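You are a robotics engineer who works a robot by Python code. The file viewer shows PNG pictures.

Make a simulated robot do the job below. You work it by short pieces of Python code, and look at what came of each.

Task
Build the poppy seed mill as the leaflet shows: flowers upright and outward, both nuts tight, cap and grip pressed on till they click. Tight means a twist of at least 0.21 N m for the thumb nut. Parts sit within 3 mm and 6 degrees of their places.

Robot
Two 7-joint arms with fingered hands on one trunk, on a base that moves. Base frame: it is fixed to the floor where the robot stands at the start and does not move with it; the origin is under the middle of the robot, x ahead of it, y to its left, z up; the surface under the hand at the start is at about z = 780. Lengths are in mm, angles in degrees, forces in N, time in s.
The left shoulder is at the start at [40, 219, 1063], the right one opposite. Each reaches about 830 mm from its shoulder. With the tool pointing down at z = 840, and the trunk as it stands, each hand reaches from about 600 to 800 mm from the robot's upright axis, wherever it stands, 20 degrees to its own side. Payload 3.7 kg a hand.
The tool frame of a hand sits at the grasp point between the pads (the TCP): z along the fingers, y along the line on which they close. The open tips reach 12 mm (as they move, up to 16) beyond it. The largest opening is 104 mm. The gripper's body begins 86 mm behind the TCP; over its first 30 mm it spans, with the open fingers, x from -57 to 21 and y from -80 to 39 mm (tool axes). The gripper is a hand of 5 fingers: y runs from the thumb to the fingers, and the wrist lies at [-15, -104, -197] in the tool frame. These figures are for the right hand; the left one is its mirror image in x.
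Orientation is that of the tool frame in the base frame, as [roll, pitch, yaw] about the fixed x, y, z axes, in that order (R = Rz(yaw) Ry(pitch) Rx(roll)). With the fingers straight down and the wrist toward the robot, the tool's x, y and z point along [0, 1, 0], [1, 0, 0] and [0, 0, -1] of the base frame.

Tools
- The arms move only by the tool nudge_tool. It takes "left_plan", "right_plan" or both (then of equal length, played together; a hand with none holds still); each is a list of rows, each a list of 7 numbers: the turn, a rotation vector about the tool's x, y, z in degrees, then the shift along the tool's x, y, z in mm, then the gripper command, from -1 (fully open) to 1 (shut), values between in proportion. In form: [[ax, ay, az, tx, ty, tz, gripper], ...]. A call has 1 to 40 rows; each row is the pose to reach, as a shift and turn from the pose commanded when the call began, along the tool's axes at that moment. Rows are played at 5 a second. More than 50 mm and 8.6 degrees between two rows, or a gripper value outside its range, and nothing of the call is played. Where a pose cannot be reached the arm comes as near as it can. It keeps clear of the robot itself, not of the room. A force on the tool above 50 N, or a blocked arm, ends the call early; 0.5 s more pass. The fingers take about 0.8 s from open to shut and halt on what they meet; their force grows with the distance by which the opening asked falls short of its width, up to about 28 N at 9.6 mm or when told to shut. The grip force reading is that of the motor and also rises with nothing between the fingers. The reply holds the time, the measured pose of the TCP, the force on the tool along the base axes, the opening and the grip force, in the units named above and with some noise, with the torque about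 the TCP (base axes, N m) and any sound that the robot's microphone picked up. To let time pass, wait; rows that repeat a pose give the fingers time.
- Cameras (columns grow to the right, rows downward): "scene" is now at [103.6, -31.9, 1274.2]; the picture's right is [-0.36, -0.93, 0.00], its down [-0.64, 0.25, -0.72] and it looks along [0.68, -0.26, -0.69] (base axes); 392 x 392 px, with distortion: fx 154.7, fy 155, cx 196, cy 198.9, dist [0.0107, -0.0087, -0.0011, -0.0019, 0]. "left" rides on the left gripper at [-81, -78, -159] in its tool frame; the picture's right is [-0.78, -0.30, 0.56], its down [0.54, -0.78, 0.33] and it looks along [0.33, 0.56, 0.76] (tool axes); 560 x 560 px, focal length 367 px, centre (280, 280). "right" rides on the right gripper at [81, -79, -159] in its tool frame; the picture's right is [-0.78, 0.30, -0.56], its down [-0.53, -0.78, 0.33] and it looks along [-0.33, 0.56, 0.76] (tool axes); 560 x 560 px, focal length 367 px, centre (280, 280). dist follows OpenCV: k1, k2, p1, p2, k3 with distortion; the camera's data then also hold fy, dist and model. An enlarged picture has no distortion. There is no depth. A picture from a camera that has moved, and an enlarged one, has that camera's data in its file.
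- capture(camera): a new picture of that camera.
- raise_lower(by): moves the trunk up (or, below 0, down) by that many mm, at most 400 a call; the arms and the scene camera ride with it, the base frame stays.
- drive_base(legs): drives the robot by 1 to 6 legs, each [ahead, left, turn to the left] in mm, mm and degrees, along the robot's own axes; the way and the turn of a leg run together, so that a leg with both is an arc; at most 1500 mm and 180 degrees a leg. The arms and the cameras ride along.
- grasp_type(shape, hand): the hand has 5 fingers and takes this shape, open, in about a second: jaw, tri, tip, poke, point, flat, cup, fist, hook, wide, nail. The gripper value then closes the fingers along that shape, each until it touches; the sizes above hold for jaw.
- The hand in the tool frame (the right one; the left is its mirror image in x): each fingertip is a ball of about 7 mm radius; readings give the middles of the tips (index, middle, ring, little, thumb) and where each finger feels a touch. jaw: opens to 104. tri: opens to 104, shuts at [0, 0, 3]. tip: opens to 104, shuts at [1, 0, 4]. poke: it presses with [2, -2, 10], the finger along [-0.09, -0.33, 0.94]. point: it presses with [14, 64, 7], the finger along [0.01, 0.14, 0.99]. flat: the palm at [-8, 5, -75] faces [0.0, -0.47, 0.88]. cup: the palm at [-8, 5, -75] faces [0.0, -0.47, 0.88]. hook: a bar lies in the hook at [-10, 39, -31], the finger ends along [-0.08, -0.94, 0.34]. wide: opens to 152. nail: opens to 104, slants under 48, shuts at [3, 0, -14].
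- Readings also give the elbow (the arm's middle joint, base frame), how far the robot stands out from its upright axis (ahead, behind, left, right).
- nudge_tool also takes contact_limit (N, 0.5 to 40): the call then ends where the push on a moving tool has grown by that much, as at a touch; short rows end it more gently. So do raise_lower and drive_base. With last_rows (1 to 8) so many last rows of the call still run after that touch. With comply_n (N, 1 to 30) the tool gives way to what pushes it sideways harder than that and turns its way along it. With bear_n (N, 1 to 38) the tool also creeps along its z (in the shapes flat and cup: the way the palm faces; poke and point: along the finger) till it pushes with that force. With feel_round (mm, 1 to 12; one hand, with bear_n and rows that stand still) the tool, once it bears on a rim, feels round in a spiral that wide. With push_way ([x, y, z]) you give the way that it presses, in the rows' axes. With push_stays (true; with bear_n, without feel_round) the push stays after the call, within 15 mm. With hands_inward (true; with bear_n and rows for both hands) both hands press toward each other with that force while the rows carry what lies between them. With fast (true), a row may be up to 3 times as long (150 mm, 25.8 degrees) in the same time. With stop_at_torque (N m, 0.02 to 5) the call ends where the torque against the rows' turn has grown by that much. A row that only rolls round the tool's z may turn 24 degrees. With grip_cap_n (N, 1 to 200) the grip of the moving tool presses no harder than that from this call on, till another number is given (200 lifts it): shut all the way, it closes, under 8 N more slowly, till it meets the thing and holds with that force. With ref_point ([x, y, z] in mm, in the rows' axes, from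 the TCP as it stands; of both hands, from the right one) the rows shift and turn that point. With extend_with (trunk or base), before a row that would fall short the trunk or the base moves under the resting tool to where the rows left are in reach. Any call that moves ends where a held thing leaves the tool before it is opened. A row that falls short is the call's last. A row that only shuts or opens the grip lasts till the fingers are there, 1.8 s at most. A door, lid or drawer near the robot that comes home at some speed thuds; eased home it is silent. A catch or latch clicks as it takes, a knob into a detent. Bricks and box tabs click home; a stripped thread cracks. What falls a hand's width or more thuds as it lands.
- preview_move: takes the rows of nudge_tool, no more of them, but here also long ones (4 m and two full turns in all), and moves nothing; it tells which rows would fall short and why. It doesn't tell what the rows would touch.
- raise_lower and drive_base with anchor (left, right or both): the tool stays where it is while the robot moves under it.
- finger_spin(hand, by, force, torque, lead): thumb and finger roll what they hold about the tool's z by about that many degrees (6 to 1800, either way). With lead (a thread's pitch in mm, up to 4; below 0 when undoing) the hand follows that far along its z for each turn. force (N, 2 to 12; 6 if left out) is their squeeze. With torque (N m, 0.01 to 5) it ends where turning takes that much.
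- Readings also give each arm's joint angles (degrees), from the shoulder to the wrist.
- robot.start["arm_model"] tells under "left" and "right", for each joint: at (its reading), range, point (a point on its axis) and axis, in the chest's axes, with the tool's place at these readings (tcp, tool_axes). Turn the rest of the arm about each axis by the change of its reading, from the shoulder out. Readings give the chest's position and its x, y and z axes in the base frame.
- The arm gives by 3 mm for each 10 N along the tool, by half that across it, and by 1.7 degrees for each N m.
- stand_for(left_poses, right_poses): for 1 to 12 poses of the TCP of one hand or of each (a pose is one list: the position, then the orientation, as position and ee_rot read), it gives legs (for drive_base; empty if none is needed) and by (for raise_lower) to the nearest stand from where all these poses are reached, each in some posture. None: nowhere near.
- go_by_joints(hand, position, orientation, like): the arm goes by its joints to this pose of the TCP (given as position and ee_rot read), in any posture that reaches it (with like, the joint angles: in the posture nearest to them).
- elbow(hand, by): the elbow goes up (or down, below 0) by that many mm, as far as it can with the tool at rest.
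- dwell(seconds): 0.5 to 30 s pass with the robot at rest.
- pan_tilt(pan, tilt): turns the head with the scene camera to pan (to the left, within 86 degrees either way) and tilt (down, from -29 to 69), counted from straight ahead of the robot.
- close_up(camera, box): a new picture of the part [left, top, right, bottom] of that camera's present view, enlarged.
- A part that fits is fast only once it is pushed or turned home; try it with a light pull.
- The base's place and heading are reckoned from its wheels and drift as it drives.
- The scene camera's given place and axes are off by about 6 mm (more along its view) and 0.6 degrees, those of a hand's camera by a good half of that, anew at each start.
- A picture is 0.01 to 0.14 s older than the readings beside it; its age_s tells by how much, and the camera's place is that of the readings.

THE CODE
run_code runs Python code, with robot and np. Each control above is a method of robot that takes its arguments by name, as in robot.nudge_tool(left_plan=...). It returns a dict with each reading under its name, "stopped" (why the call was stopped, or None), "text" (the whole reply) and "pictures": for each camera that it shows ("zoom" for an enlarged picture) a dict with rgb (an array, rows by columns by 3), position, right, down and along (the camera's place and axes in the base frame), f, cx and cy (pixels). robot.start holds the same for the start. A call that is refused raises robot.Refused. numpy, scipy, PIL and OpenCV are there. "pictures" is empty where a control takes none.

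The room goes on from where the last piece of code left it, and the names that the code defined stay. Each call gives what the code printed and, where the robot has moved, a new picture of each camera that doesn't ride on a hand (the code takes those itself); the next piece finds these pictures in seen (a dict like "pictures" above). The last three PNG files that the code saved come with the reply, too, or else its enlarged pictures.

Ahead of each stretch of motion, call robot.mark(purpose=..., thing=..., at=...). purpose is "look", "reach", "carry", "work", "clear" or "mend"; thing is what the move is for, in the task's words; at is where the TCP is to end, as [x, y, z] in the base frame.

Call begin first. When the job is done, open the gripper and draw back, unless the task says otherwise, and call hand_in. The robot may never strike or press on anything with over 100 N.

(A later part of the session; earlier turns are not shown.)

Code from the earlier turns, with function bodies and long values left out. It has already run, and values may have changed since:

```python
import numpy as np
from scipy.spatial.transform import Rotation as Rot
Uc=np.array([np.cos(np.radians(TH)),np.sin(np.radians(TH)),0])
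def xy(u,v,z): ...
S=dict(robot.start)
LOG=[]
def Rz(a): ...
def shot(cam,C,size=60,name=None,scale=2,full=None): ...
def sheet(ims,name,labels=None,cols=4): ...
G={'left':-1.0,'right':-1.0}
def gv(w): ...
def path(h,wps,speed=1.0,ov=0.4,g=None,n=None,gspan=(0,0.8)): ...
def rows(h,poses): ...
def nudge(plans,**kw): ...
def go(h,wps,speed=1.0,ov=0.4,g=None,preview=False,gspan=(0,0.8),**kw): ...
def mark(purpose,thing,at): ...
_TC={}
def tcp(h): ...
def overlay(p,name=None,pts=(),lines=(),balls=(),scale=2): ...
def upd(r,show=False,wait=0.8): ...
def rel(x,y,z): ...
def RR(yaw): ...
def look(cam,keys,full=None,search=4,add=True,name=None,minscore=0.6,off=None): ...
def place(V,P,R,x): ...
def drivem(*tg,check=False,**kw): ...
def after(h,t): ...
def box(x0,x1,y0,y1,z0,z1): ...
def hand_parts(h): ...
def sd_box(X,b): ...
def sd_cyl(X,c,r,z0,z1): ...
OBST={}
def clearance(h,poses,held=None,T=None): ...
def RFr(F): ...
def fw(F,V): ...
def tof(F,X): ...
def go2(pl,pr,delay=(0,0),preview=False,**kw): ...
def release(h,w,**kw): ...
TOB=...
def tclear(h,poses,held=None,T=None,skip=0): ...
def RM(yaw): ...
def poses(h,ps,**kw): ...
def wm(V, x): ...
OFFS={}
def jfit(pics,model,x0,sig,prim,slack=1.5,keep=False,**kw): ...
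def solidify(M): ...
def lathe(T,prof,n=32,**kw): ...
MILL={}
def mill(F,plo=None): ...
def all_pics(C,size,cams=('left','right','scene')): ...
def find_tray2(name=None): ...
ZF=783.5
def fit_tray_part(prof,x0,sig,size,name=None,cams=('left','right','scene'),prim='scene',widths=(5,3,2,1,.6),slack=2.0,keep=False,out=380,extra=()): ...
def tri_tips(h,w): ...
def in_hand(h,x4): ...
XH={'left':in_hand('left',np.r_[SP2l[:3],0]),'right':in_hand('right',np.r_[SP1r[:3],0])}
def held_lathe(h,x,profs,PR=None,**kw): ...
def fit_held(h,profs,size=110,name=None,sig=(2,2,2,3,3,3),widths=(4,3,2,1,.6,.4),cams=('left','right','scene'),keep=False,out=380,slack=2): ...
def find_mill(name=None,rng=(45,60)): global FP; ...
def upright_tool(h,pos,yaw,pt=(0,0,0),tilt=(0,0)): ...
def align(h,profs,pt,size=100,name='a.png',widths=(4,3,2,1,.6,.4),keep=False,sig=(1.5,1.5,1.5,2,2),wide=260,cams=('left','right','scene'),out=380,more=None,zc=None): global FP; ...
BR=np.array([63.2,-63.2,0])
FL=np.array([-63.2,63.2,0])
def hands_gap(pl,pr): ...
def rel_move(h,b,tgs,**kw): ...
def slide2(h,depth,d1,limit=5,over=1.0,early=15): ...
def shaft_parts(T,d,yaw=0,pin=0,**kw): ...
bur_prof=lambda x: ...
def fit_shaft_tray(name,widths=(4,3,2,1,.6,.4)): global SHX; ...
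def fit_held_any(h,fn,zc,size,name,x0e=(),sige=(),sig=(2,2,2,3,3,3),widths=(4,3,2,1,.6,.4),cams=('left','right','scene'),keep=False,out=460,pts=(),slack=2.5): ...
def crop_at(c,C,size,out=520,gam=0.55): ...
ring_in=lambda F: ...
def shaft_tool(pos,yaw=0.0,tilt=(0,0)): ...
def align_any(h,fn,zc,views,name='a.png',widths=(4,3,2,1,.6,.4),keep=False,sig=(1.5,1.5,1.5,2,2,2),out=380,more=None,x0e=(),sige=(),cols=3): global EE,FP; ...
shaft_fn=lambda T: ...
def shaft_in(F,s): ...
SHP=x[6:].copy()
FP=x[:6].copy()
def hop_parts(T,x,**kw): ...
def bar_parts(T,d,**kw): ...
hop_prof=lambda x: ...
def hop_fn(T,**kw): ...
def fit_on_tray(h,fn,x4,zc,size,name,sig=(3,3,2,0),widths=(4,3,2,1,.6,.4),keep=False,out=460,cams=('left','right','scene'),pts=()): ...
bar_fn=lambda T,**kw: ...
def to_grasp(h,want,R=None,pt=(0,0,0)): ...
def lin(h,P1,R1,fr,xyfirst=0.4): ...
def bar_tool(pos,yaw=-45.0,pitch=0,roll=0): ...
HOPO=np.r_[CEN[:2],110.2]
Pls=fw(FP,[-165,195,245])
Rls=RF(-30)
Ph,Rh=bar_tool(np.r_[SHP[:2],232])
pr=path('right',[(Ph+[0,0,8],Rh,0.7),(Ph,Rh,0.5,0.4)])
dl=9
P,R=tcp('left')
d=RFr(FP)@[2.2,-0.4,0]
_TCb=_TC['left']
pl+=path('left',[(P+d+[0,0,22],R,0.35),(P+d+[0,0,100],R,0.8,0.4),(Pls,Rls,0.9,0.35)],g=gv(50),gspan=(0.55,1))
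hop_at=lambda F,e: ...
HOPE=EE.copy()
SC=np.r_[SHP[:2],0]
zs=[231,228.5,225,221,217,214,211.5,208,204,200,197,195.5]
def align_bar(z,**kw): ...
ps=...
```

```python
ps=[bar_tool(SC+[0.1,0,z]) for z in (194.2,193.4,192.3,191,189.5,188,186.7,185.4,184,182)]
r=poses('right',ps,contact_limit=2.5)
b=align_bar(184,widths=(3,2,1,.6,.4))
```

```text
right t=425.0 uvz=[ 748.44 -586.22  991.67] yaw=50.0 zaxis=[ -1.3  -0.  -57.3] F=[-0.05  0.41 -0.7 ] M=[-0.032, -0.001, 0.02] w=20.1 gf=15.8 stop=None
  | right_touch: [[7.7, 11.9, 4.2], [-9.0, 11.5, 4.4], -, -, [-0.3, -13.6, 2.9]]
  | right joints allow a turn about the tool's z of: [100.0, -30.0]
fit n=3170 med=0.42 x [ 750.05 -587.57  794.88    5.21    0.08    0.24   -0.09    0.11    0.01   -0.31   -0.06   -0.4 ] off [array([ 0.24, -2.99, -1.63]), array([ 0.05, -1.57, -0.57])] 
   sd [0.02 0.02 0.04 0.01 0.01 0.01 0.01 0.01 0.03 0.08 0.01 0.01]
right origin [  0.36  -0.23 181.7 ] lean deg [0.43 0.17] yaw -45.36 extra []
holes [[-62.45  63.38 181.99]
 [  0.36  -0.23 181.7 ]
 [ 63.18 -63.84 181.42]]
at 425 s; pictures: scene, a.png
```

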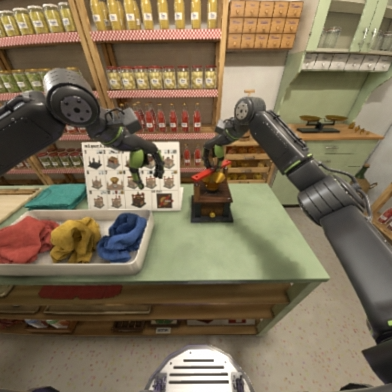

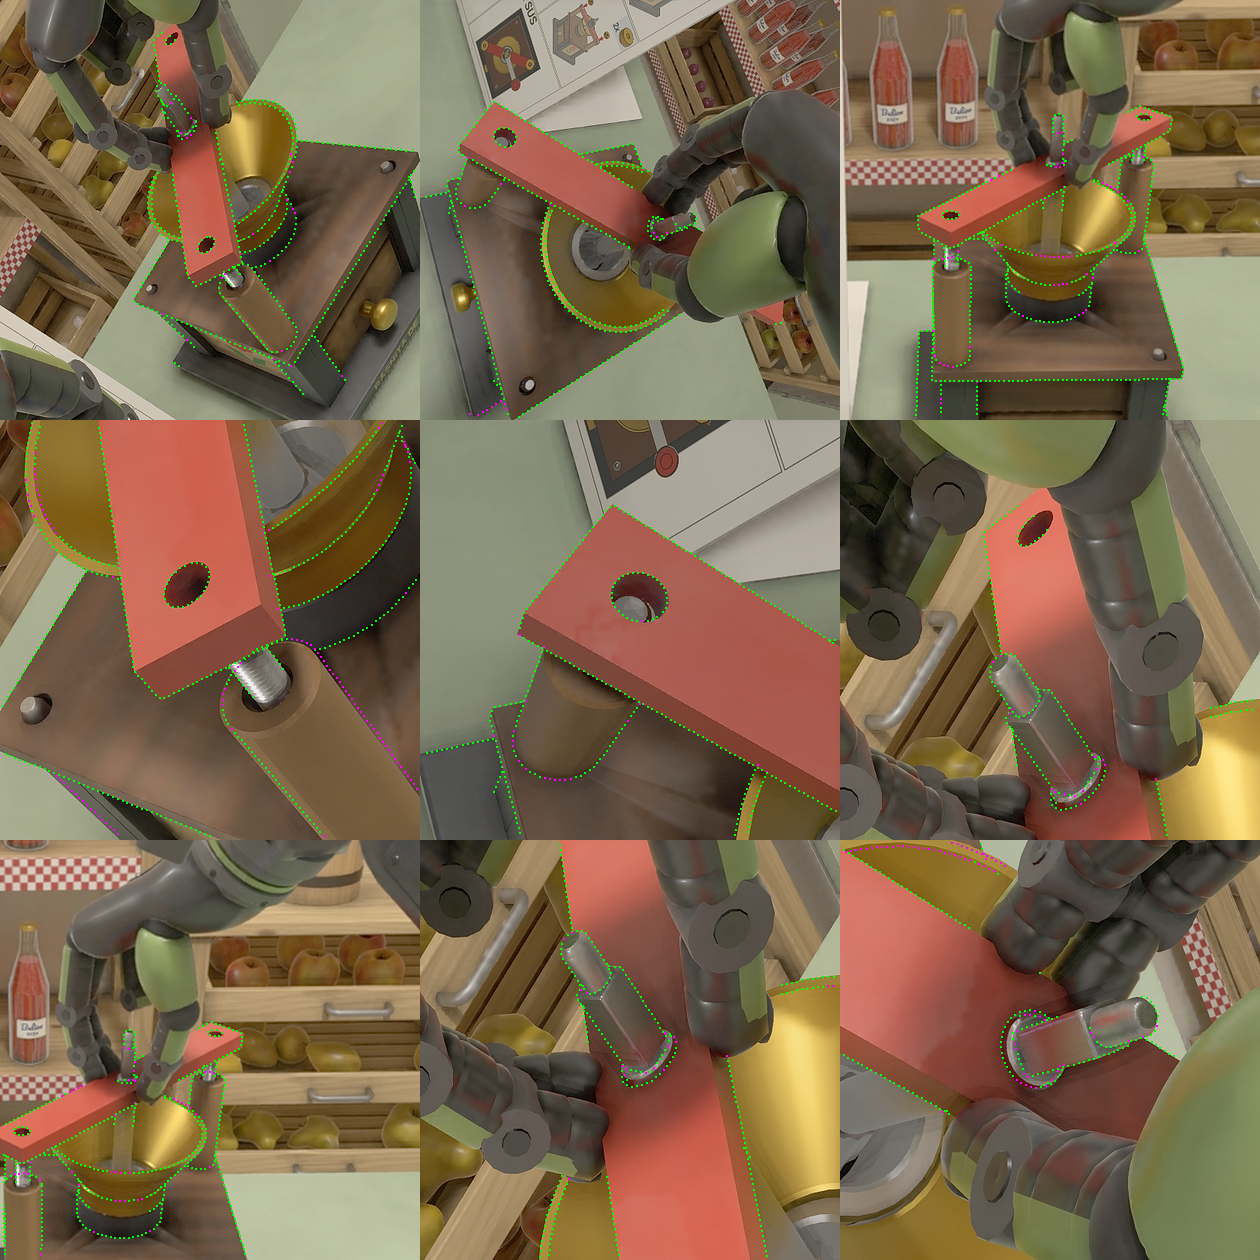

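```python
ps=[bar_tool(SC+[0.0,0,z]) for z in (179.5,176,171.5,167,163.5,161,159.5,158.3,157.3)]
r=poses('right',ps,contact_limit=6)
MILL.pop('hopper')
b=align_bar(165,widths=(3,2,1,.6,.4),more=hop_at,x0e=HOPE,sige=(1,1,2,2,2))
```

```text
right t=427.2 uvz=[ 748.13 -587.28  968.63] yaw=50.0 zaxis=[ -0.7   0.  -57.3] F=[1.8  0.05 1.2 ] M=[0.024, -0.034, 0.02] w=20.1 gf=15.9 stop=None
  | right_touch: [[8.3, 12.4, 4.4], [-8.0, 12.1, 3.9], -, -, [0.2, -13.9, 3.8]]
  | right joints allow a turn about the tool's z of: [110.0, -30.0]
fit n=3293 med=0.48 x [ 751.53 -588.76  794.61    5.32    0.08    0.24   -0.37    0.26   -0.18    1.13    0.02    0.32   -1.47   -0.48  111.26   -0.     -0.41] off [array([-1.4 , -1.65, -1.15]), array([-1.49, -0.47, -0.35])] 
   sd [0.02 0.02 0.03 0.01 0.01 0.01 0.01 0.01 0.03 0.09 0.01 0.01 0.04 0.03 0.03 0.03 0.02]
right origin [ -0.65   0.04 159.12] lean deg [-0.91 -0.66] yaw -45.09 extra [ -1.47  -0.48 111.26  -0.    -0.41]
holes [[-63.77  63.35 158.85]
 [ -0.65   0.04 159.12]
 [ 62.47 -63.28 159.4 ]]
at 427 s; pictures: scene, a.png
```

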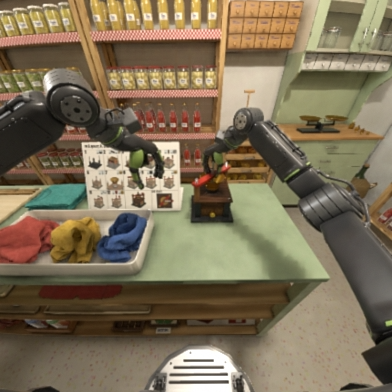

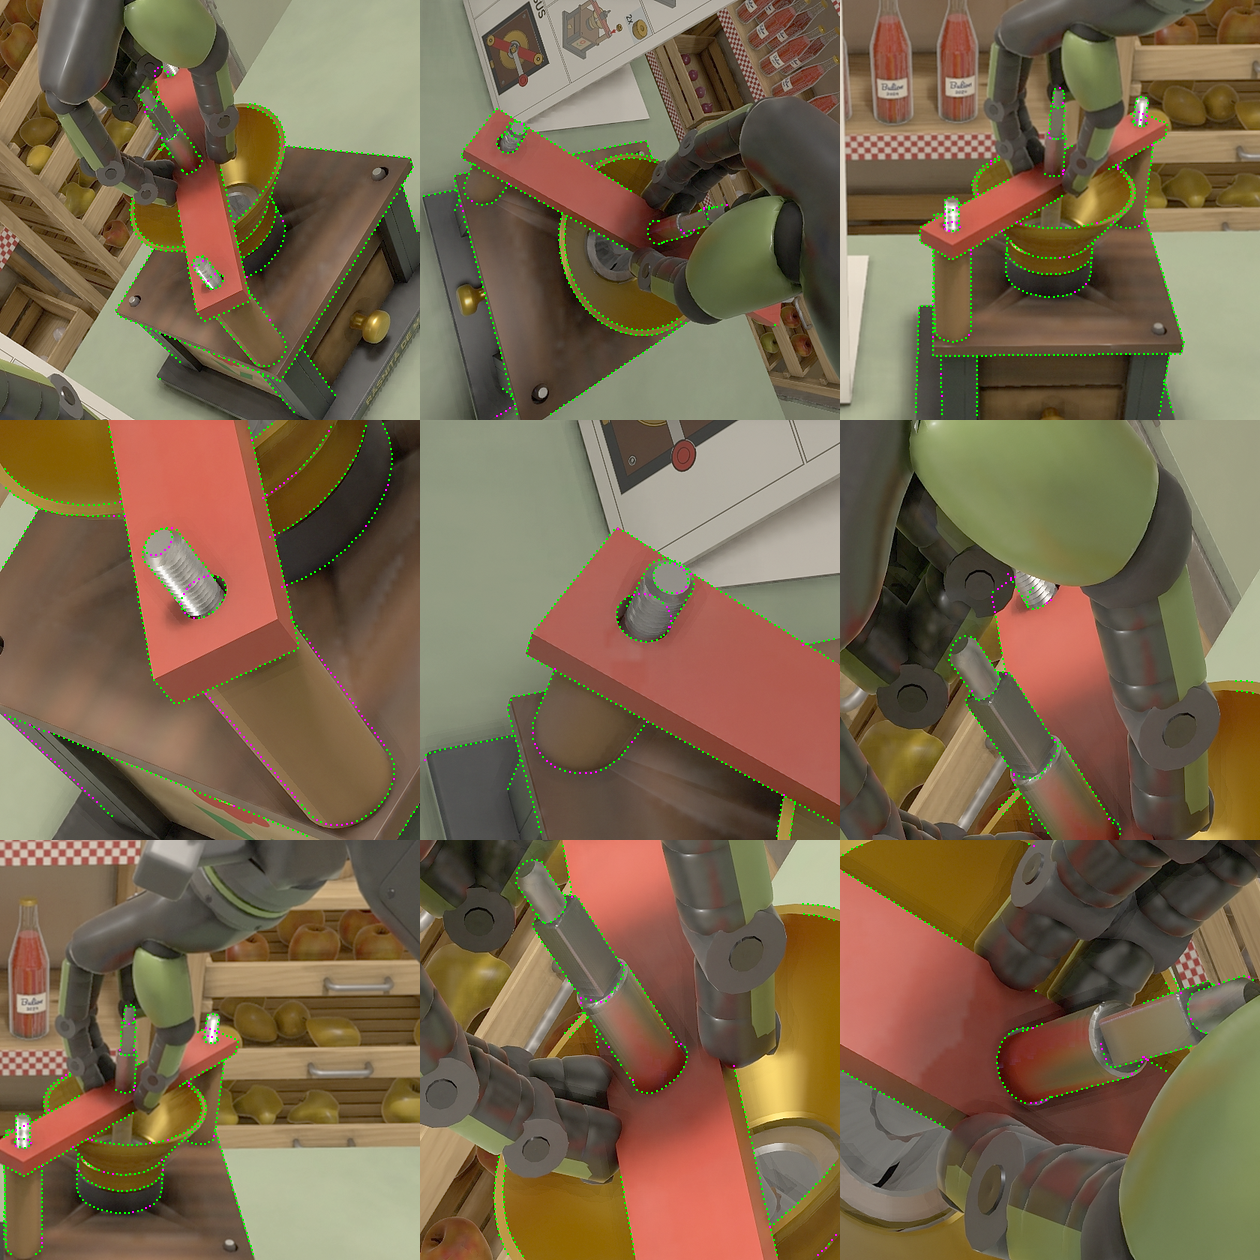

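```python
HOPE=EE.copy()
release('right',42,thing='red bar')
P,R=tcp('right'); Pcr=rel(470,-240,1045)
wp=[(P+[0,0,82],R,0.7),(Pcr,RR(50),0.9,0.3)]
clearance('right',path('right',wp)); mark('clear','red bar',Pcr)
r=go('right',wp)
OBST['bar']=lambda X: sd_box(X@Rz(-45),box(-102.5,102.5,-13.2,13.2,159,169.8))
BARE=np.r_[-0.4,0,159.1,-45,0,0]
def bar_at(F,e): return bar_fn(lambda V:fw(F,np.array(V,float)@(Rz(e[3])@Rot.from_rotvec(np.radians([e[4],e[5],0])).as_matrix()).T+e[:3]))
MILL.pop('shaft')
HP=hand_parts('left')+hand_parts('right')
pics=all_pics(fw(FP,[0,0,150]),260)+all_pics(fw(FP,[0,0,140]),130,('left','right'))+all_pics(fw(FP,[0,0,205]),60,('left','right'))
x=jfit(pics,lambda x:solidify(mill(x[:6])+shaft_in(x[:6],x[6:12])+hop_at(x[:6],x[12:17])+bar_at(x[:6],x[17:23])+HP),np.r_[FP[:4],0,0,SHP,HOPE,BARE],np.r_[3,3,2,.5,.15,.15,.4,.4,1,1,1,5,1,1,2,2,2,.5,.5,1,.5,1,.5],'left',slack=3,name='a.png',widths=(4,3,2,1,.6,.4),size=460)
print('shaft',x[6:12],'hopper',x[12:17],'bar',x[17:23])
```

```text
right t=428.7 uvz=[ 748.41 -587.54  965.9 ] yaw=50.1 zaxis=[ -0.8  -0.1 -57.3] F=[ 0.71 -1.01 -0.1 ] M=[0.009, 0.004, 0.01] w=42.0 gf=0.0 stop=None
  | left_mean force: [0.19, 0.05, -0.15]
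  | right_mean force: [0.25, 0.24, 0.68]
  | right joints allow a turn about the tool's z of: [110.0, -30.0]
clearance {('hand', 'burr'): (38.8, 1), ('hand', 'shaft'): (6.8, 1), ('hand', 'hopper'): (3.8, 1)}
right t=432.5 uvz=[ 594.17 -786.6  1047.05] yaw=55.6 zaxis=[  0.    0.3 -57.3] F=[-0.59  0.42 -0.4 ] M=[0.017, -0.015, 0.02] w=42.0 gf=0.0 stop=None
  | right joints allow a turn about the tool's z of: [180.0, -80.0]
fit n=3655 med=0.42 x [ 749.65 -590.83  794.5     5.35   -0.01    0.14    0.16   -0.3    92.57    0.09   -0.1    -2.48   -1.57   -0.56  111.12    0.02   -0.6    -0.73   -0.09
  159.33  -45.21    0.44   -0.11] off [array([1.86, 1.98, 0.94]), array([ 0.51,  1.72, -0.26])] 
   sd [0.05 0.03 0.04 0.01 0.01 0.01 0.09 0.06 0.03 0.03 0.05 0.53 0.04 0.02 0.03 0.02 0.03 0.04 0.03 0.03 0.01 0.06 0.02]
shaft [ 0.16 -0.3  92.57  0.09 -0.1  -2.48] hopper [ -1.57  -0.56 111.12   0.02  -0.6 ] bar [ -0.73  -0.09 159.33 -45.21   0.44  -0.11]
at 433 s; pictures: scene, a.png
```

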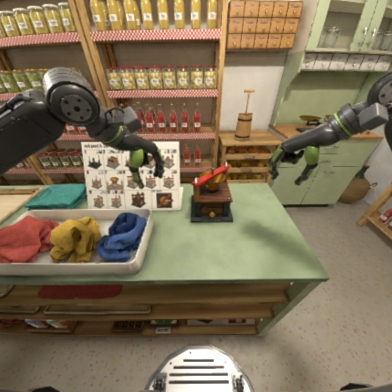

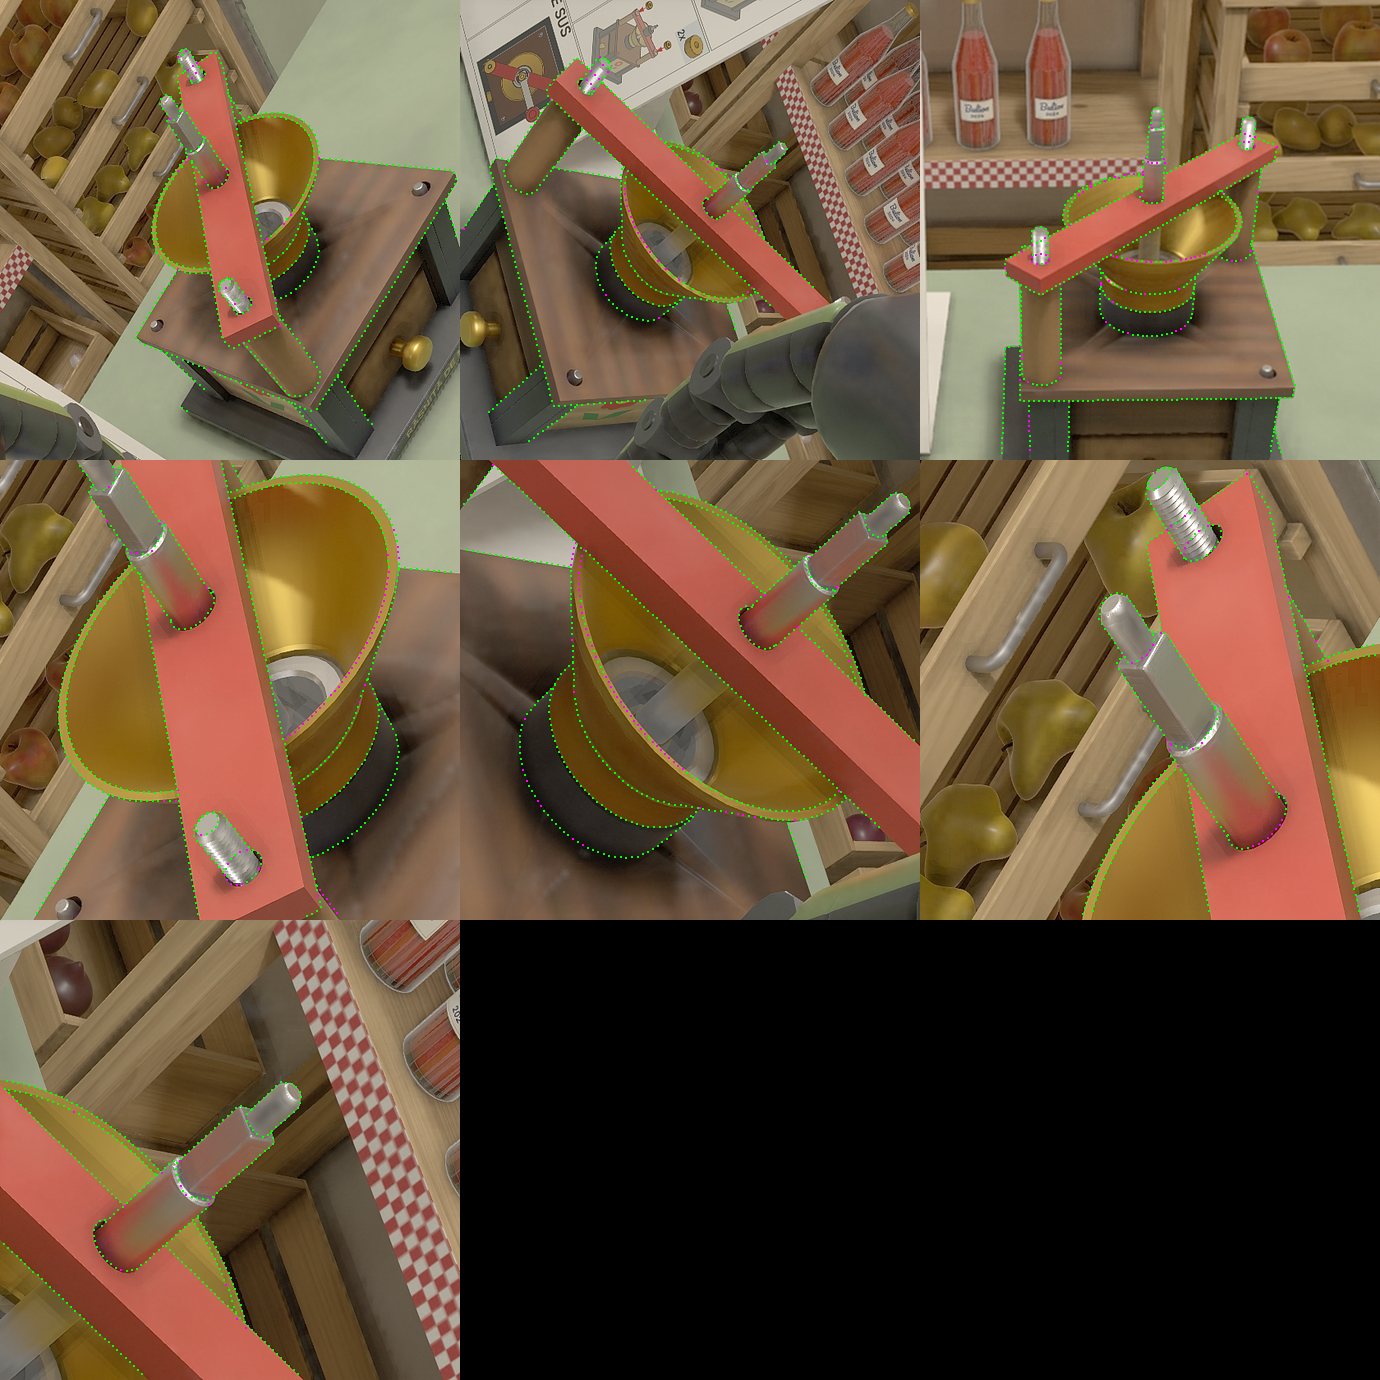

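```python
x2=jfit(pics,lambda y:solidify(mill(y[:6])+shaft_in(y[:6],x[6:12])+hop_at(y[:6],y[6:11])+bar_at(y[:6],x[17:23])+HP),np.r_[x[:6],0,-.7,109.8,0,0],np.r_[1,1,1,.2,.1,.1,1,1,2,2,2],'left',slack=1,keep=True,widths=(1.5,1,.6,.4))
FP=x[:6].copy(); SHP=x[6:12].copy(); HOPE=x2[6:11].copy(); BARE=x[17:23].copy()
MILL['shaft']=lambda F:shaft_in(F,SHP); MILL['hopper']=lambda F:[dict(m,w=0.3) for m in hop_at(F,HOPE)]; MILL['bar']=lambda F:bar_at(F,BARE)
for k in ('spBR','spFL'): 
    f_=MILL[k]; MILL[k]=(lambda F,f_=f_:[dict(m,w=0.15) for m in f_(F)])
tg=(48,560,4)
mark('reach','collar',after('left',tg))
r=upd(robot.grasp_type(shape='nail',hand='right')); G['right']=-1.0; print(S['right_fingertips'])
r=drivem(tg)
find_tray2()
cyl_prof=lambda x:[[(x[3]-x[6],0),(x[3],x[6]),(x[3],x[4]-x[6]),(x[3]-x[6],x[4])],[(x[5],x[4]-x[7])]]
COL=fit_tray_part(cyl_prof,[638,666,ZF,15,22,6.6,.7,0],[4,4,.3,1.5,3,.7,.3,0],70,'a.png',out=420)
W1=fit_tray_part(cyl_prof,[739,532,ZF,11.6,3.5,4.7,.4,0],[3,3,.3,.7,1.5,.7,.2,0],50,'b.png',out=420,widths=(3,2,1,.6,.4))
```

```text
fit n=3718 med=0.46 x [ 749.56 -590.78  794.55    5.36   -0.01    0.14   -1.58   -0.6   111.19    0.04   -0.19] off [array([2.  , 1.96, 0.86]), array([ 0.52,  1.66, -0.2 ])] 
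   sd [0.05 0.03 0.04 0.01 0.01 0.01 0.02 0.02 0.02 0.02 0.02]
[[-0.6, 57.4, 3.5], [-9.0, -3.6, -43.1], [-24.9, -6.3, -54.5], [-37.0, -7.8, -61.9], [0.3, -57.3, 1.6]]
legs [[55.8, 1152.5, 3.8]] umax 52
-> [ 48.57 552.83   5.2 ] t 440.1 stopped None
tray 0.82 -1.5 [ 14.9 -21.4]
tray 0.83 -0.1 [-0.  -0.1]
base on map [ 65.71 547.25   3.6 ]
fit n=269 med=0.27 x [640.78 667.44 783.57  15.98  22.26   6.58   0.02   0.  ] off [array([-1.63, -1.01,  1.77]), array([-0.21,  2.13,  0.52])] 
   sd [0.33 0.12 0.3  0.04 0.12 0.03 0.07 0.  ]
fit n=116 med=0.52 x [743.92 533.4  783.6   11.99  -0.06   4.75   0.2    0.  ] off [array([-1.3 , -1.5 ,  0.54]), array([-1.84, -0.05, -2.82])] 
   sd [0.45 0.23 0.3  0.07 0.17 0.06 0.12 0.  ]
at 446 s; pictures: scene, a.png, b.png
```

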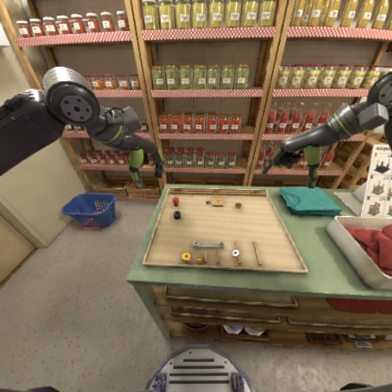

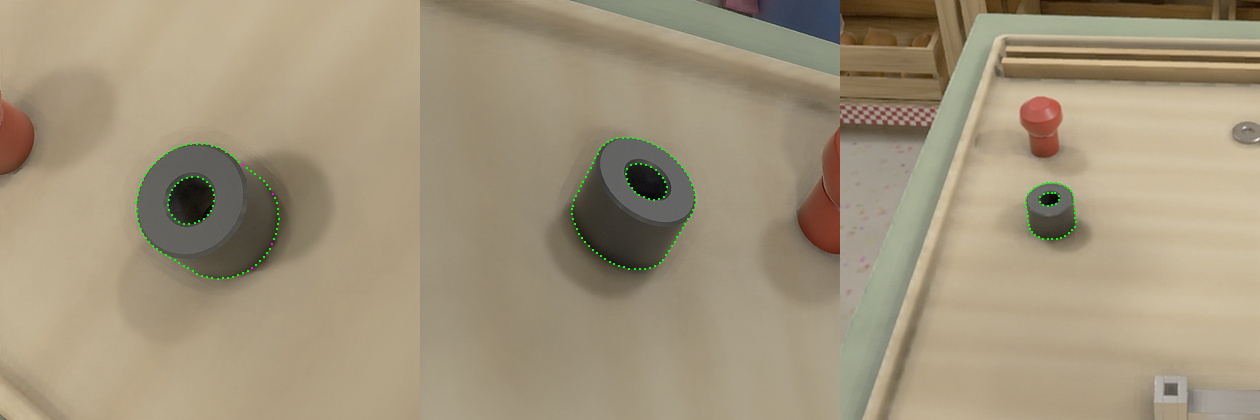

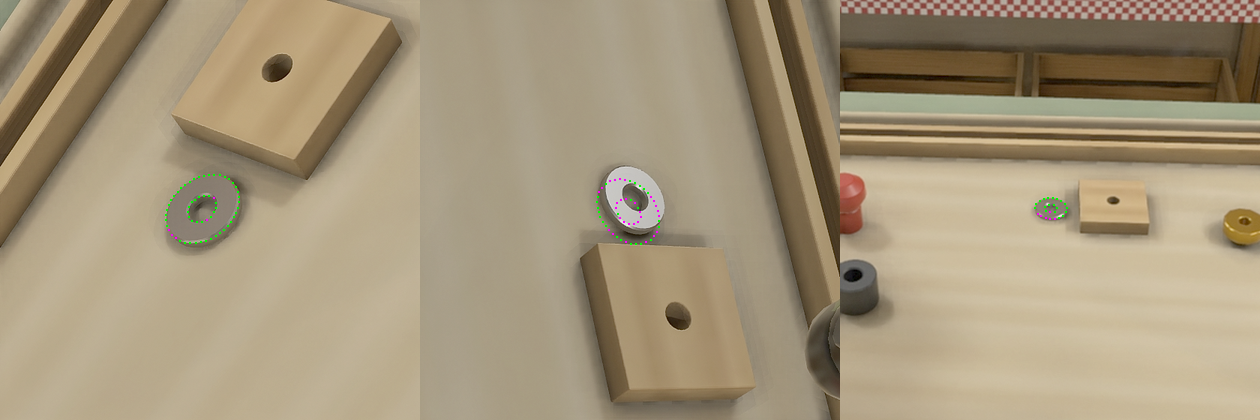

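```python
for c in ('scene','left','right'):
    o=look(c,['wash1'],search=8,add=False,minscore=0.2)
OFFS[('scene','left')]=xy(-1.6,-1,1.8); OFFS[('scene','right')]=xy(-0.2,2.1,0.5)
W1=fit_tray_part(cyl_prof,[742,534,ZF,11.7,3.2,4.7,.3,0],[3,3,.3,.5,.8,.5,0,0],50,'b.png',out=420,widths=(4,3,2,1,.6,.4),keep=True)
```

```text
wash1 scene d [-2.67  0.33  0.  ] 11.1 0.3
wash1 left d [-0.94  0.49  0.  ] 11.8 0.44
wash1 right d [0.26 2.6  0.  ] 11.39 0.84
fit n=142 med=0.49 x [742.43 534.02 783.52  11.7    1.6    5.21   0.3    0.  ] off [array([-3.  , -1.03,  3.81]), array([ 1.03,  3.77, -1.35])] 
   sd [0.46 0.21 0.3  0.06 0.12 0.04 0.   0.  ]
at 451 s; pictures: b.png
```

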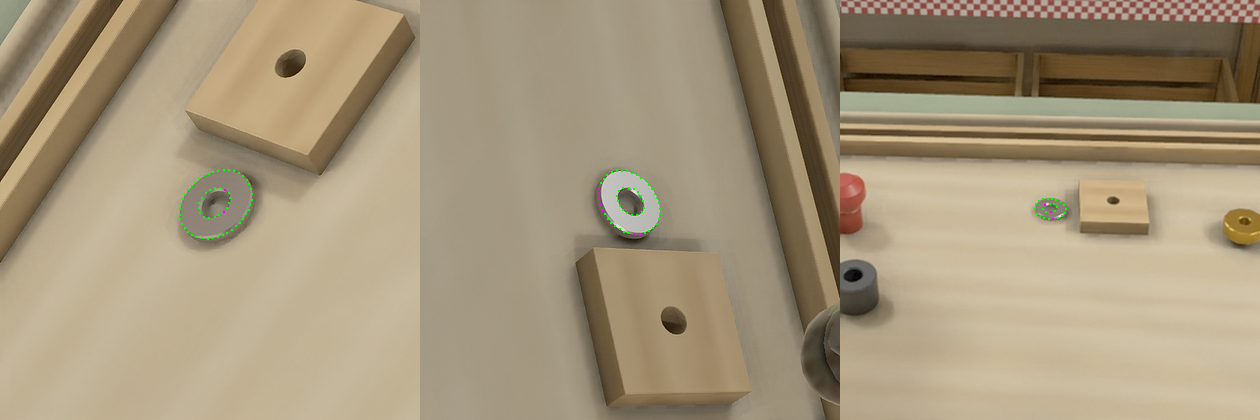

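```python
COL[6]=0.5; COL[3]=16.1; COL[4]=22.6; COLP=cyl_prof(COL)
lathe_fn=lambda profs:(lambda T,**kw:[lathe(T,pr,grp='p',**kw) for pr in profs])
col_fn=lathe_fn(COLP)
TOB['collar']=lambda q: sd_cyl(q,COL[:2],16,783,806); TOB['gripknob']=lambda q: sd_cyl(q,(714,684),15,783,830)
Rl=RM(-35); Pl=wm([[0,0,16.5]],np.r_[COL[:3],0])[0]
wp=[(Pl+[0,0,90],Rl),(Pl+[0,0,26],Rl,0.6,0.55)]
pl=path('left',wp,g=gv(48)); tclear('left',pl+[(Pl,Rl)],T=tri_tips('left',48))
mark('reach','black collar',Pl)
r=go('left',wp,g=gv(48))
COLl=fit_on_tray('left',col_fn,np.r_[COL[:3],0],(0,0,11),70,'a.png')
Pl,Rl=to_grasp('left',(0.3,0,16.5),Rl)
r=nudge({'left':rows('left',lin('left',Pl,Rl,[.15,.4,.65,.87,1]))},contact_limit=3)
COLl=fit_on_tray('left',col_fn,COLl,(0,0,11),70,'a.png',keep=True)
```

```text
clearance {('hand', 'gripknob'): (13.7, 10), ('hand', 'collar'): (7.3, 10), ('hand', 'floor'): (5.1, 10)}
left t=454.2 uvz=[567.33 738.87 829.16] yaw=-28.0 zaxis=[ -0.1  -0.1 -57.3] F=[0.86 0.55 0.3 ] M=[0.0, 0.0, 0.0] w=48.5 gf=0.0 stop=None
  | left joints allow a turn about the tool's z of: [80.0, -140.0]
fit n=333 med=0.54 x [638.23 665.29 785.79   0.  ] off [array([ 1.81,  4.06, -1.51]), array([ 0.81,  1.97, -0.96])] 
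   sd [0.08 0.02 0.12 0.  ]
left origin in tool [-0.95 -0.9  43.37] x axis in tool 55.1
left t=459.3 uvz=[567.13 741.16 798.83] yaw=-28.1 zaxis=[ -0.1  -0.1 -57.3] F=[-0.19 -0.07  0.4 ] M=[-0.02, 0.024, 0.03] w=48.5 gf=0.1 stop=None
  | left joints allow a turn about the tool's z of: [80.0, -140.0]
fit n=313 med=0.52 x [638.75 666.75 784.17   0.  ] off [array([ 1.65,  3.  , -0.36]), array([ 2.22,  0.84, -1.11])] 
   sd [0.08 0.02 0.11 0.  ]
left origin in tool [-1.43 -0.07 14.66] x axis in tool 55.0
at 461 s; pictures: scene, a.png
```

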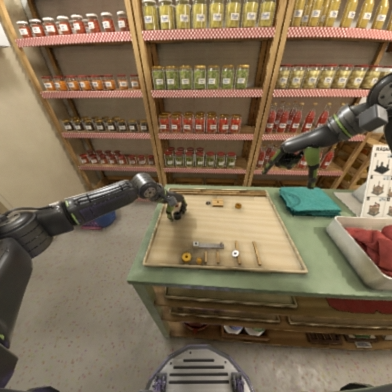

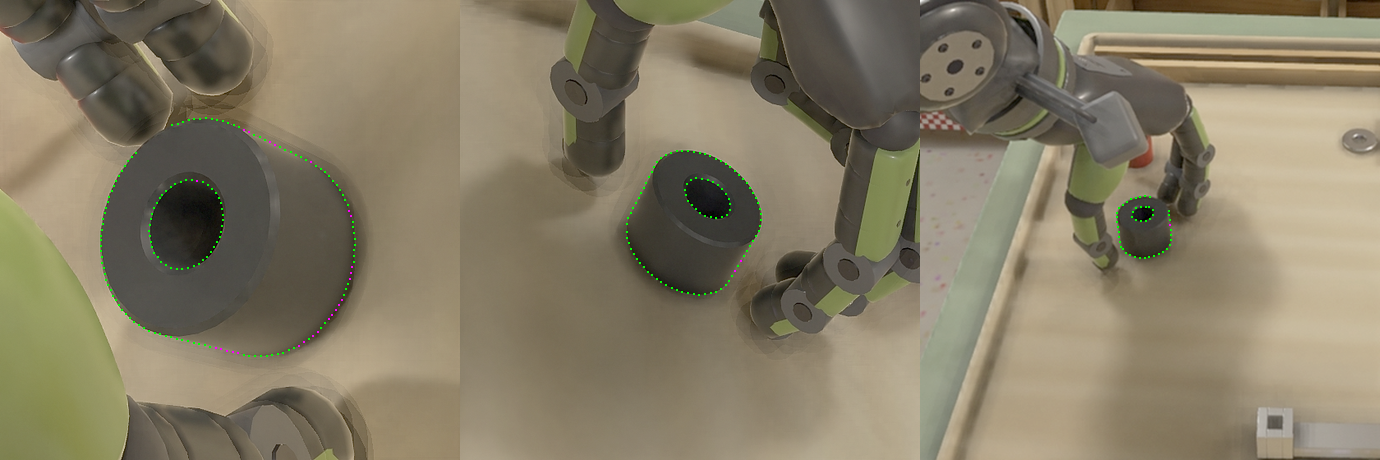

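```python
r=nudge({'left':[[0,0,0,-1.4,0,-0.5,gv(40)],[0,0,0,-1.4,0,-0.5,1]]},grip_cap_n=12)
XH['left'][:3]+=[1.4,0,0.5]
Pl,Rl=tcp('left'); Pcl=rel(480,230,1055); TOB.pop('collar')
pl=path('left',[(Pl+[0,0,60]-10*Uc,Rl,0.7),(Pcl,RR(-28),0.9,0.5)])
Rr=RM(0); Pr=wm([[0,0,8]],np.r_[740.5,533.5,ZF,0])[0]-Rr@[1.5,0,0]
pr=path('right',[(Pr+[0,0,90],Rr),(Pr+[0,0,20],Rr,0.6,0.55)],g=gv(34))
dl=2; print('gap',hands_gap(pl,[tcp('right')+(0,)]*dl+pr),len(pl),len(pr)); go2(pl,pr+[(Pr-[0,0,15],Rr,0)],delay=(0,dl),preview=True)
mark('reach','washer',Pr)
r=go2(pl,pr,delay=(0,dl)); print(S['right_fingertips'])
P,R=tcp('right'); ims=[crop_at(c,P+[0,0,-10],80) for c in ('right','left','scene')]; sheet([i for i in ims if i],'b.png',cols=3)
WP=[[(11.5,0),(11.8,.3),(11.8,2.7),(11.5,3)],[(4.9,3)]]
W1r=fit_on_tray('right',lathe_fn(WP),np.r_[740.5,535,ZF,0],(0,0,2),55,'a.png',sig=(3,3,1,0))
```

```text
left t=464.8 uvz=[566.2  741.32 800.04] yaw=-28.1 zaxis=[ -0.1  -0.1 -57.3] F=[ 0.51 -0.77 -0.3 ] M=[-0.004, 0.009, 0.03] w=24.9 gf=11.4 stop=None
  | left_touch: [[-8.0, 13.4, 4.2], [5.9, 12.9, 2.8], -, -, [-1.1, -15.8, 3.8]]
  | left joints allow a turn about the tool's z of: [80.0, -140.0]
gap 159.1 13 15
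18 every row is in reach
left t=470.5 uvz=[ 442.7   864.19 1052.91] yaw=-17.9 zaxis=[  0.   -0.2 -57.3] F=[-0.65  0.29 -1.4 ] M=[0.024, -0.034, 0.01] w=23.9 gf=12.1 stop=None
right t=470.5 uvz=[683.62 619.07 813.84] yaw=6.8 zaxis=[ -0.   -0.1 -57.3] F=[ 0.14 -0.37 -0.4 ] M=[0.013, -0.006, 0.02] w=34.0 gf=0.2 stop=None
  | left_touch: [[-8.1, 12.6, 4.0], [5.8, 13.1, 2.5], -, -, [-1.6, -16.1, 3.1]]
  | left joints allow a turn about the tool's z of: [100.0, -150.0]
  | right joints allow a turn about the tool's z of: [50.0, -70.0]
[[2.3, 24.0, -12.9], [-9.7, -3.8, -46.7], [-24.9, -6.3, -54.5], [-37.1, -8.2, -60.6], [2.3, -25.0, -14.4]]
fit n=203 med=0.75 x [740.44 534.05 787.94   0.  ] off [array([ 0.3 ,  0.54, -3.26]), array([-2.36, -0.42, -2.47])] 
   sd [0.08 0.09 0.2  0.  ]
right origin in tool [ 1.31 -0.29 25.9 ] x axis in tool 89.9
at 471 s; pictures: scene, b.png, a.png
```

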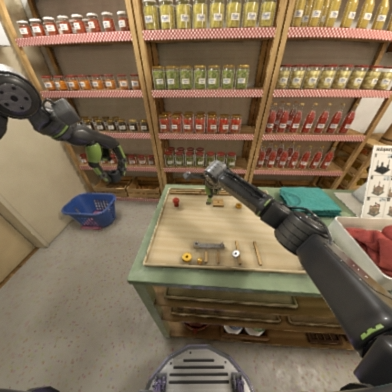

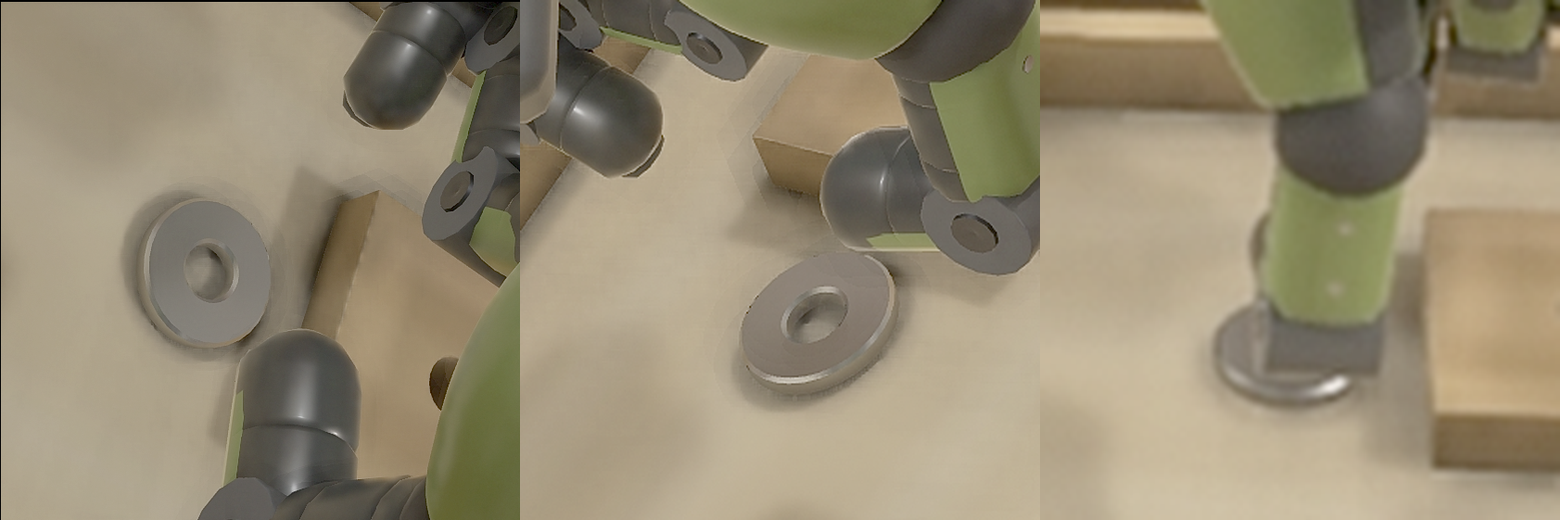

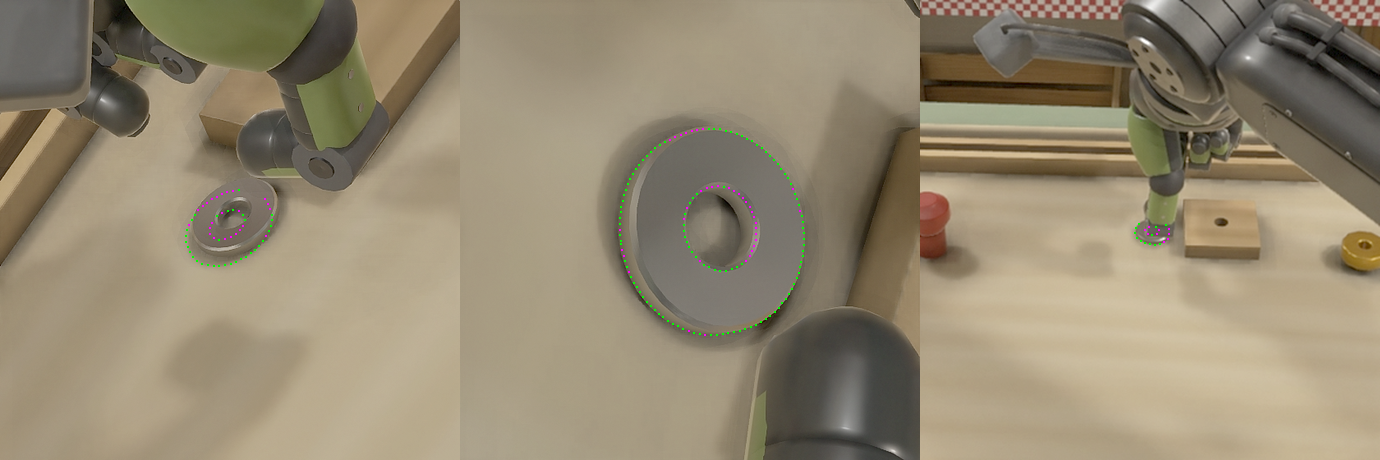

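```python
OFFS[('right','left')]=xy(0.5,-2.5,-0.5); OFFS[('right','scene')]=xy(-0.5,-1.5,-0.5)
w_prof=lambda x:[[(x[3]-x[6],0),(x[3],x[6]),(x[3],x[4]-x[6]),(x[3]-x[6],x[4])],[(x[5],x[4])],[(x[3]-x[6],x[4])]]
W1=fit_tray_part(w_prof,[742.3,532.3,784,12.1,4,5.2,.7],[3,3,.7,.5,.8,.5,.2],50,'a.png',prim='right',out=520,widths=(2,1.5,1,.6,.4),keep=True,cams=('right','left'))
XH['right']=in_hand('right',np.r_[W1[:3],0]); print(XH['right'])
```

```text
fit n=353 med=0.51 x [742.13 532.25 783.94  12.67   2.81   4.78   0.61] off [array([ 0.2 , -2.05, -0.48])] 
   sd [0.24 0.27 0.59 0.19 0.06 0.03 0.19]
[  -0.47    1.4    29.9  -127.31 -127.15    0.2 ]
at 471 s; pictures: a.png
```

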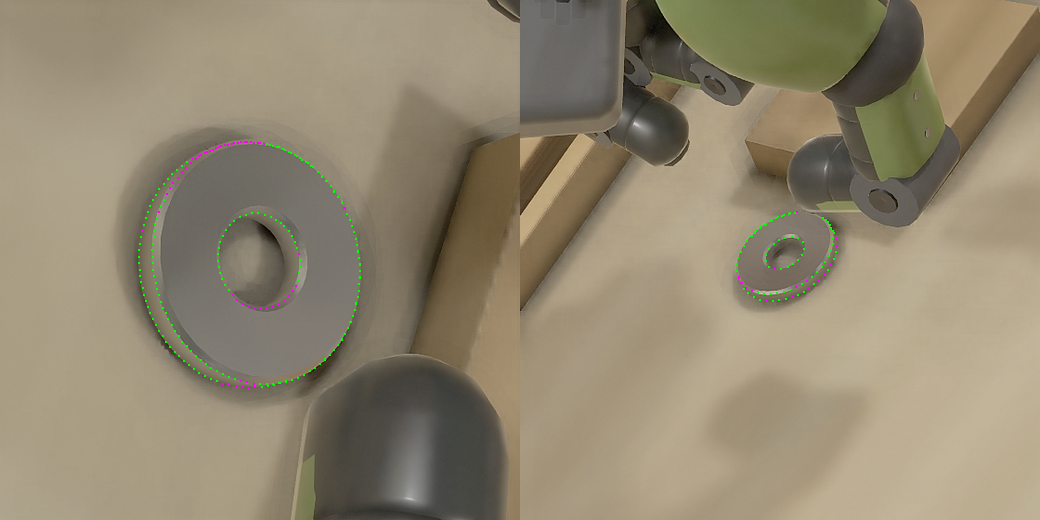

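```python
WP=[[(11.3,0),(12,.7),(12,3.3),(11.3,4)],[(5.2,4)]]
P,R=tcp('right'); Pr=P+R@[-0.8,0.4,28.5]; mark('reach','washer',Pr)
r=nudge({'right':rows('right',lin('right',Pr,R,[.15,.4,.65,.87,1]))},contact_limit=3)
r=nudge({'right':[[0,0,0,0,0,0,G['right']]]*5},bear_n=3)
print(S['right_fingertips'])
P,R=tcp('right'); ims=[crop_at(c,P+[0,0,10],70) for c in ('right','left','scene')]; sheet([i for i in ims if i],'b.png',cols=3)
```

```text
right t=472.2 uvz=[683.31 617.83 784.57] yaw=6.7 zaxis=[ -0.1  -0.3 -57.3] F=[ 0.19  0.07 -0.3 ] M=[0.019, 0.007, 0.0] w=34.0 gf=0.1 stop=None
  | left_touch: [[-8.1, 12.6, 3.3], [6.3, 13.2, 3.5], -, -, [-1.7, -15.7, 2.6]]
  | right joints allow a turn about the tool's z of: [40.0, -60.0]
right t=473.3 uvz=[684.65 617.16 780.  ] yaw=6.9 zaxis=[ -0.   -0.2 -57.3] F=[-0.56 -0.22  1.2 ] M=[-0.014, -0.048, 0.01] w=33.9 gf=0.1 stop=None
  | left_mean force: [0.16, -0.14, -1.33]
  | left_touch: [[-8.0, 13.9, 4.5], [6.2, 13.0, 3.6], -, -, [-1.0, -16.4, 2.8]]
  | right_mean force: [0.24, -0.26, 0.51]
  | right_touch: [[4.3, 20.3, -5.4], -, -, -, -]
  | right joints allow a turn about the tool's z of: [40.0, -60.0]
[[2.1, 24.6, -14.1], [-9.7, -3.8, -46.7], [-24.9, -6.3, -54.5], [-37.1, -8.2, -60.6], [2.3, -25.0, -14.4]]
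at 473 s; pictures: scene, b.png
```

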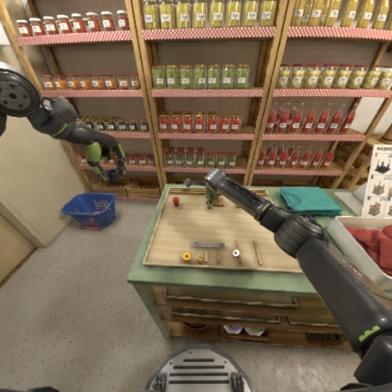

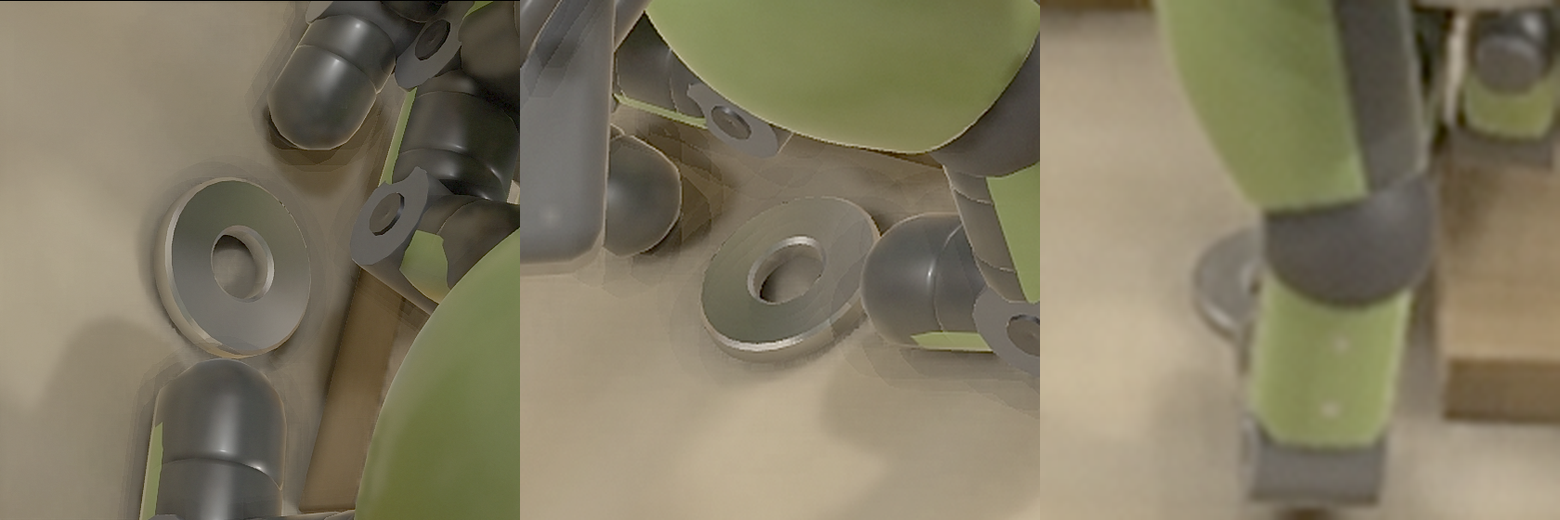

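```python
W1b=fit_on_tray('right',lathe_fn(WP),np.r_[W1[:3],0],(0,0,2),50,'a.png',sig=(3,3,0.7,0),cams=('right',),widths=(3,2,1,.6,.4))
P,R=tcp('right'); p=shot('right',P+[0,0,10],70); T=np.array([[2.2,24.3,-13.8],[2.3,-25,-14.4]])@R.T+P
q=dict(p); q['rgb']=(255*(p['rgb']/255)**0.55).astype(np.uint8); overlay(q,'b.png',balls=[(t,7) for t in T],pts=[wm([[0,0,4]],W1b)[0]],scale=1)
```

```text
fit n=166 med=0.45 x [740.29 532.43 784.88   0.  ] off [] 
   sd [0.07 0.09 0.15 0.  ]
right origin in tool [ 1.64 -1.26 -4.88] x axis in tool 90.0
at 473 s; pictures: a.png, b.png
```

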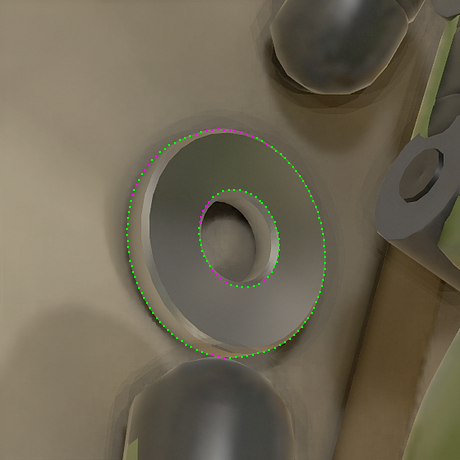

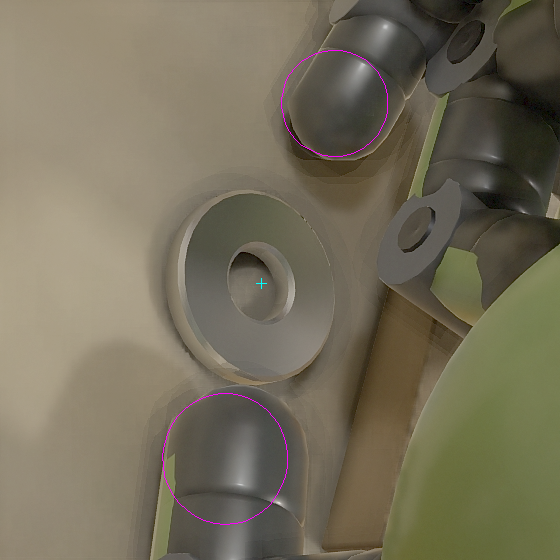

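```python
r=nudge({'right':[[0,0,0,0,0,0,1]]*3},grip_cap_n=5,bear_n=3)
print(S['right_fingertips'])
P,R=tcp('right'); ims=[crop_at(c,P+[0,0,10],70) for c in ('right','left')]
mark('carry','washer',P+[0,0,32])
r=nudge({'right':[[0,0,0,0,0,-z,1] for z in (4,12,20,28,34)]})
print(S['right_fingertips'])
P,R=tcp('right'); ims+=[crop_at(c,P+[0,0,10],70) for c in ('right','left','scene')]; sheet([i for i in ims if i],'b.png',cols=3)
```

```text
right t=475.0 uvz=[684.1  617.25 779.85] yaw=6.9 zaxis=[ -0.   -0.2 -57.3] F=[ 0.59 -0.42  2.9 ] M=[0.013, -0.006, 0.0] w=16.8 gf=4.8 stop=None
  | left_mean force: [-0.09, -0.03, -1.28]
  | left_touch: [[-7.6, 12.9, 4.2], [5.9, 13.6, 4.1], -, -, [-1.6, -17.0, 2.9]]
  | right_mean force: [-0.08, -0.73, 3.28]
  | right_touch: [[2.1, 9.4, -8.8], -, -, -, [1.6, -11.3, -9.9]]
  | right joints allow a turn about the tool's z of: [40.0, -60.0]
[[3.3, 14.8, -13.4], [-9.2, -4.7, -53.8], [-24.3, -6.3, -61.6], [-35.9, -8.7, -66.9], [3.2, -18.6, -15.3]]
right t=476.4 uvz=[683.49 617.64 812.79] yaw=6.8 zaxis=[ -0.   -0.3 -57.3] F=[ 0.57 -0.1   0.9 ] M=[-0.004, 0.009, 0.0] w=15.7 gf=5.4 stop=None
  | left_touch: [[-8.2, 13.6, 4.4], [6.0, 12.5, 3.7], -, -, [-1.2, -16.0, 2.6]]
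  | right_touch: [[0.9, 9.6, -7.9], -, -, -, [-0.1, -12.1, -7.1]]
  | right joints allow a turn about the tool's z of: [50.0, -70.0]
[[3.3, 14.8, -13.4], [-8.7, -3.1, -57.7], [-24.0, -6.0, -63.3], [-36.6, -5.5, -69.4], [2.9, -17.6, -14.8]]
at 476 s; pictures: scene, b.png
```

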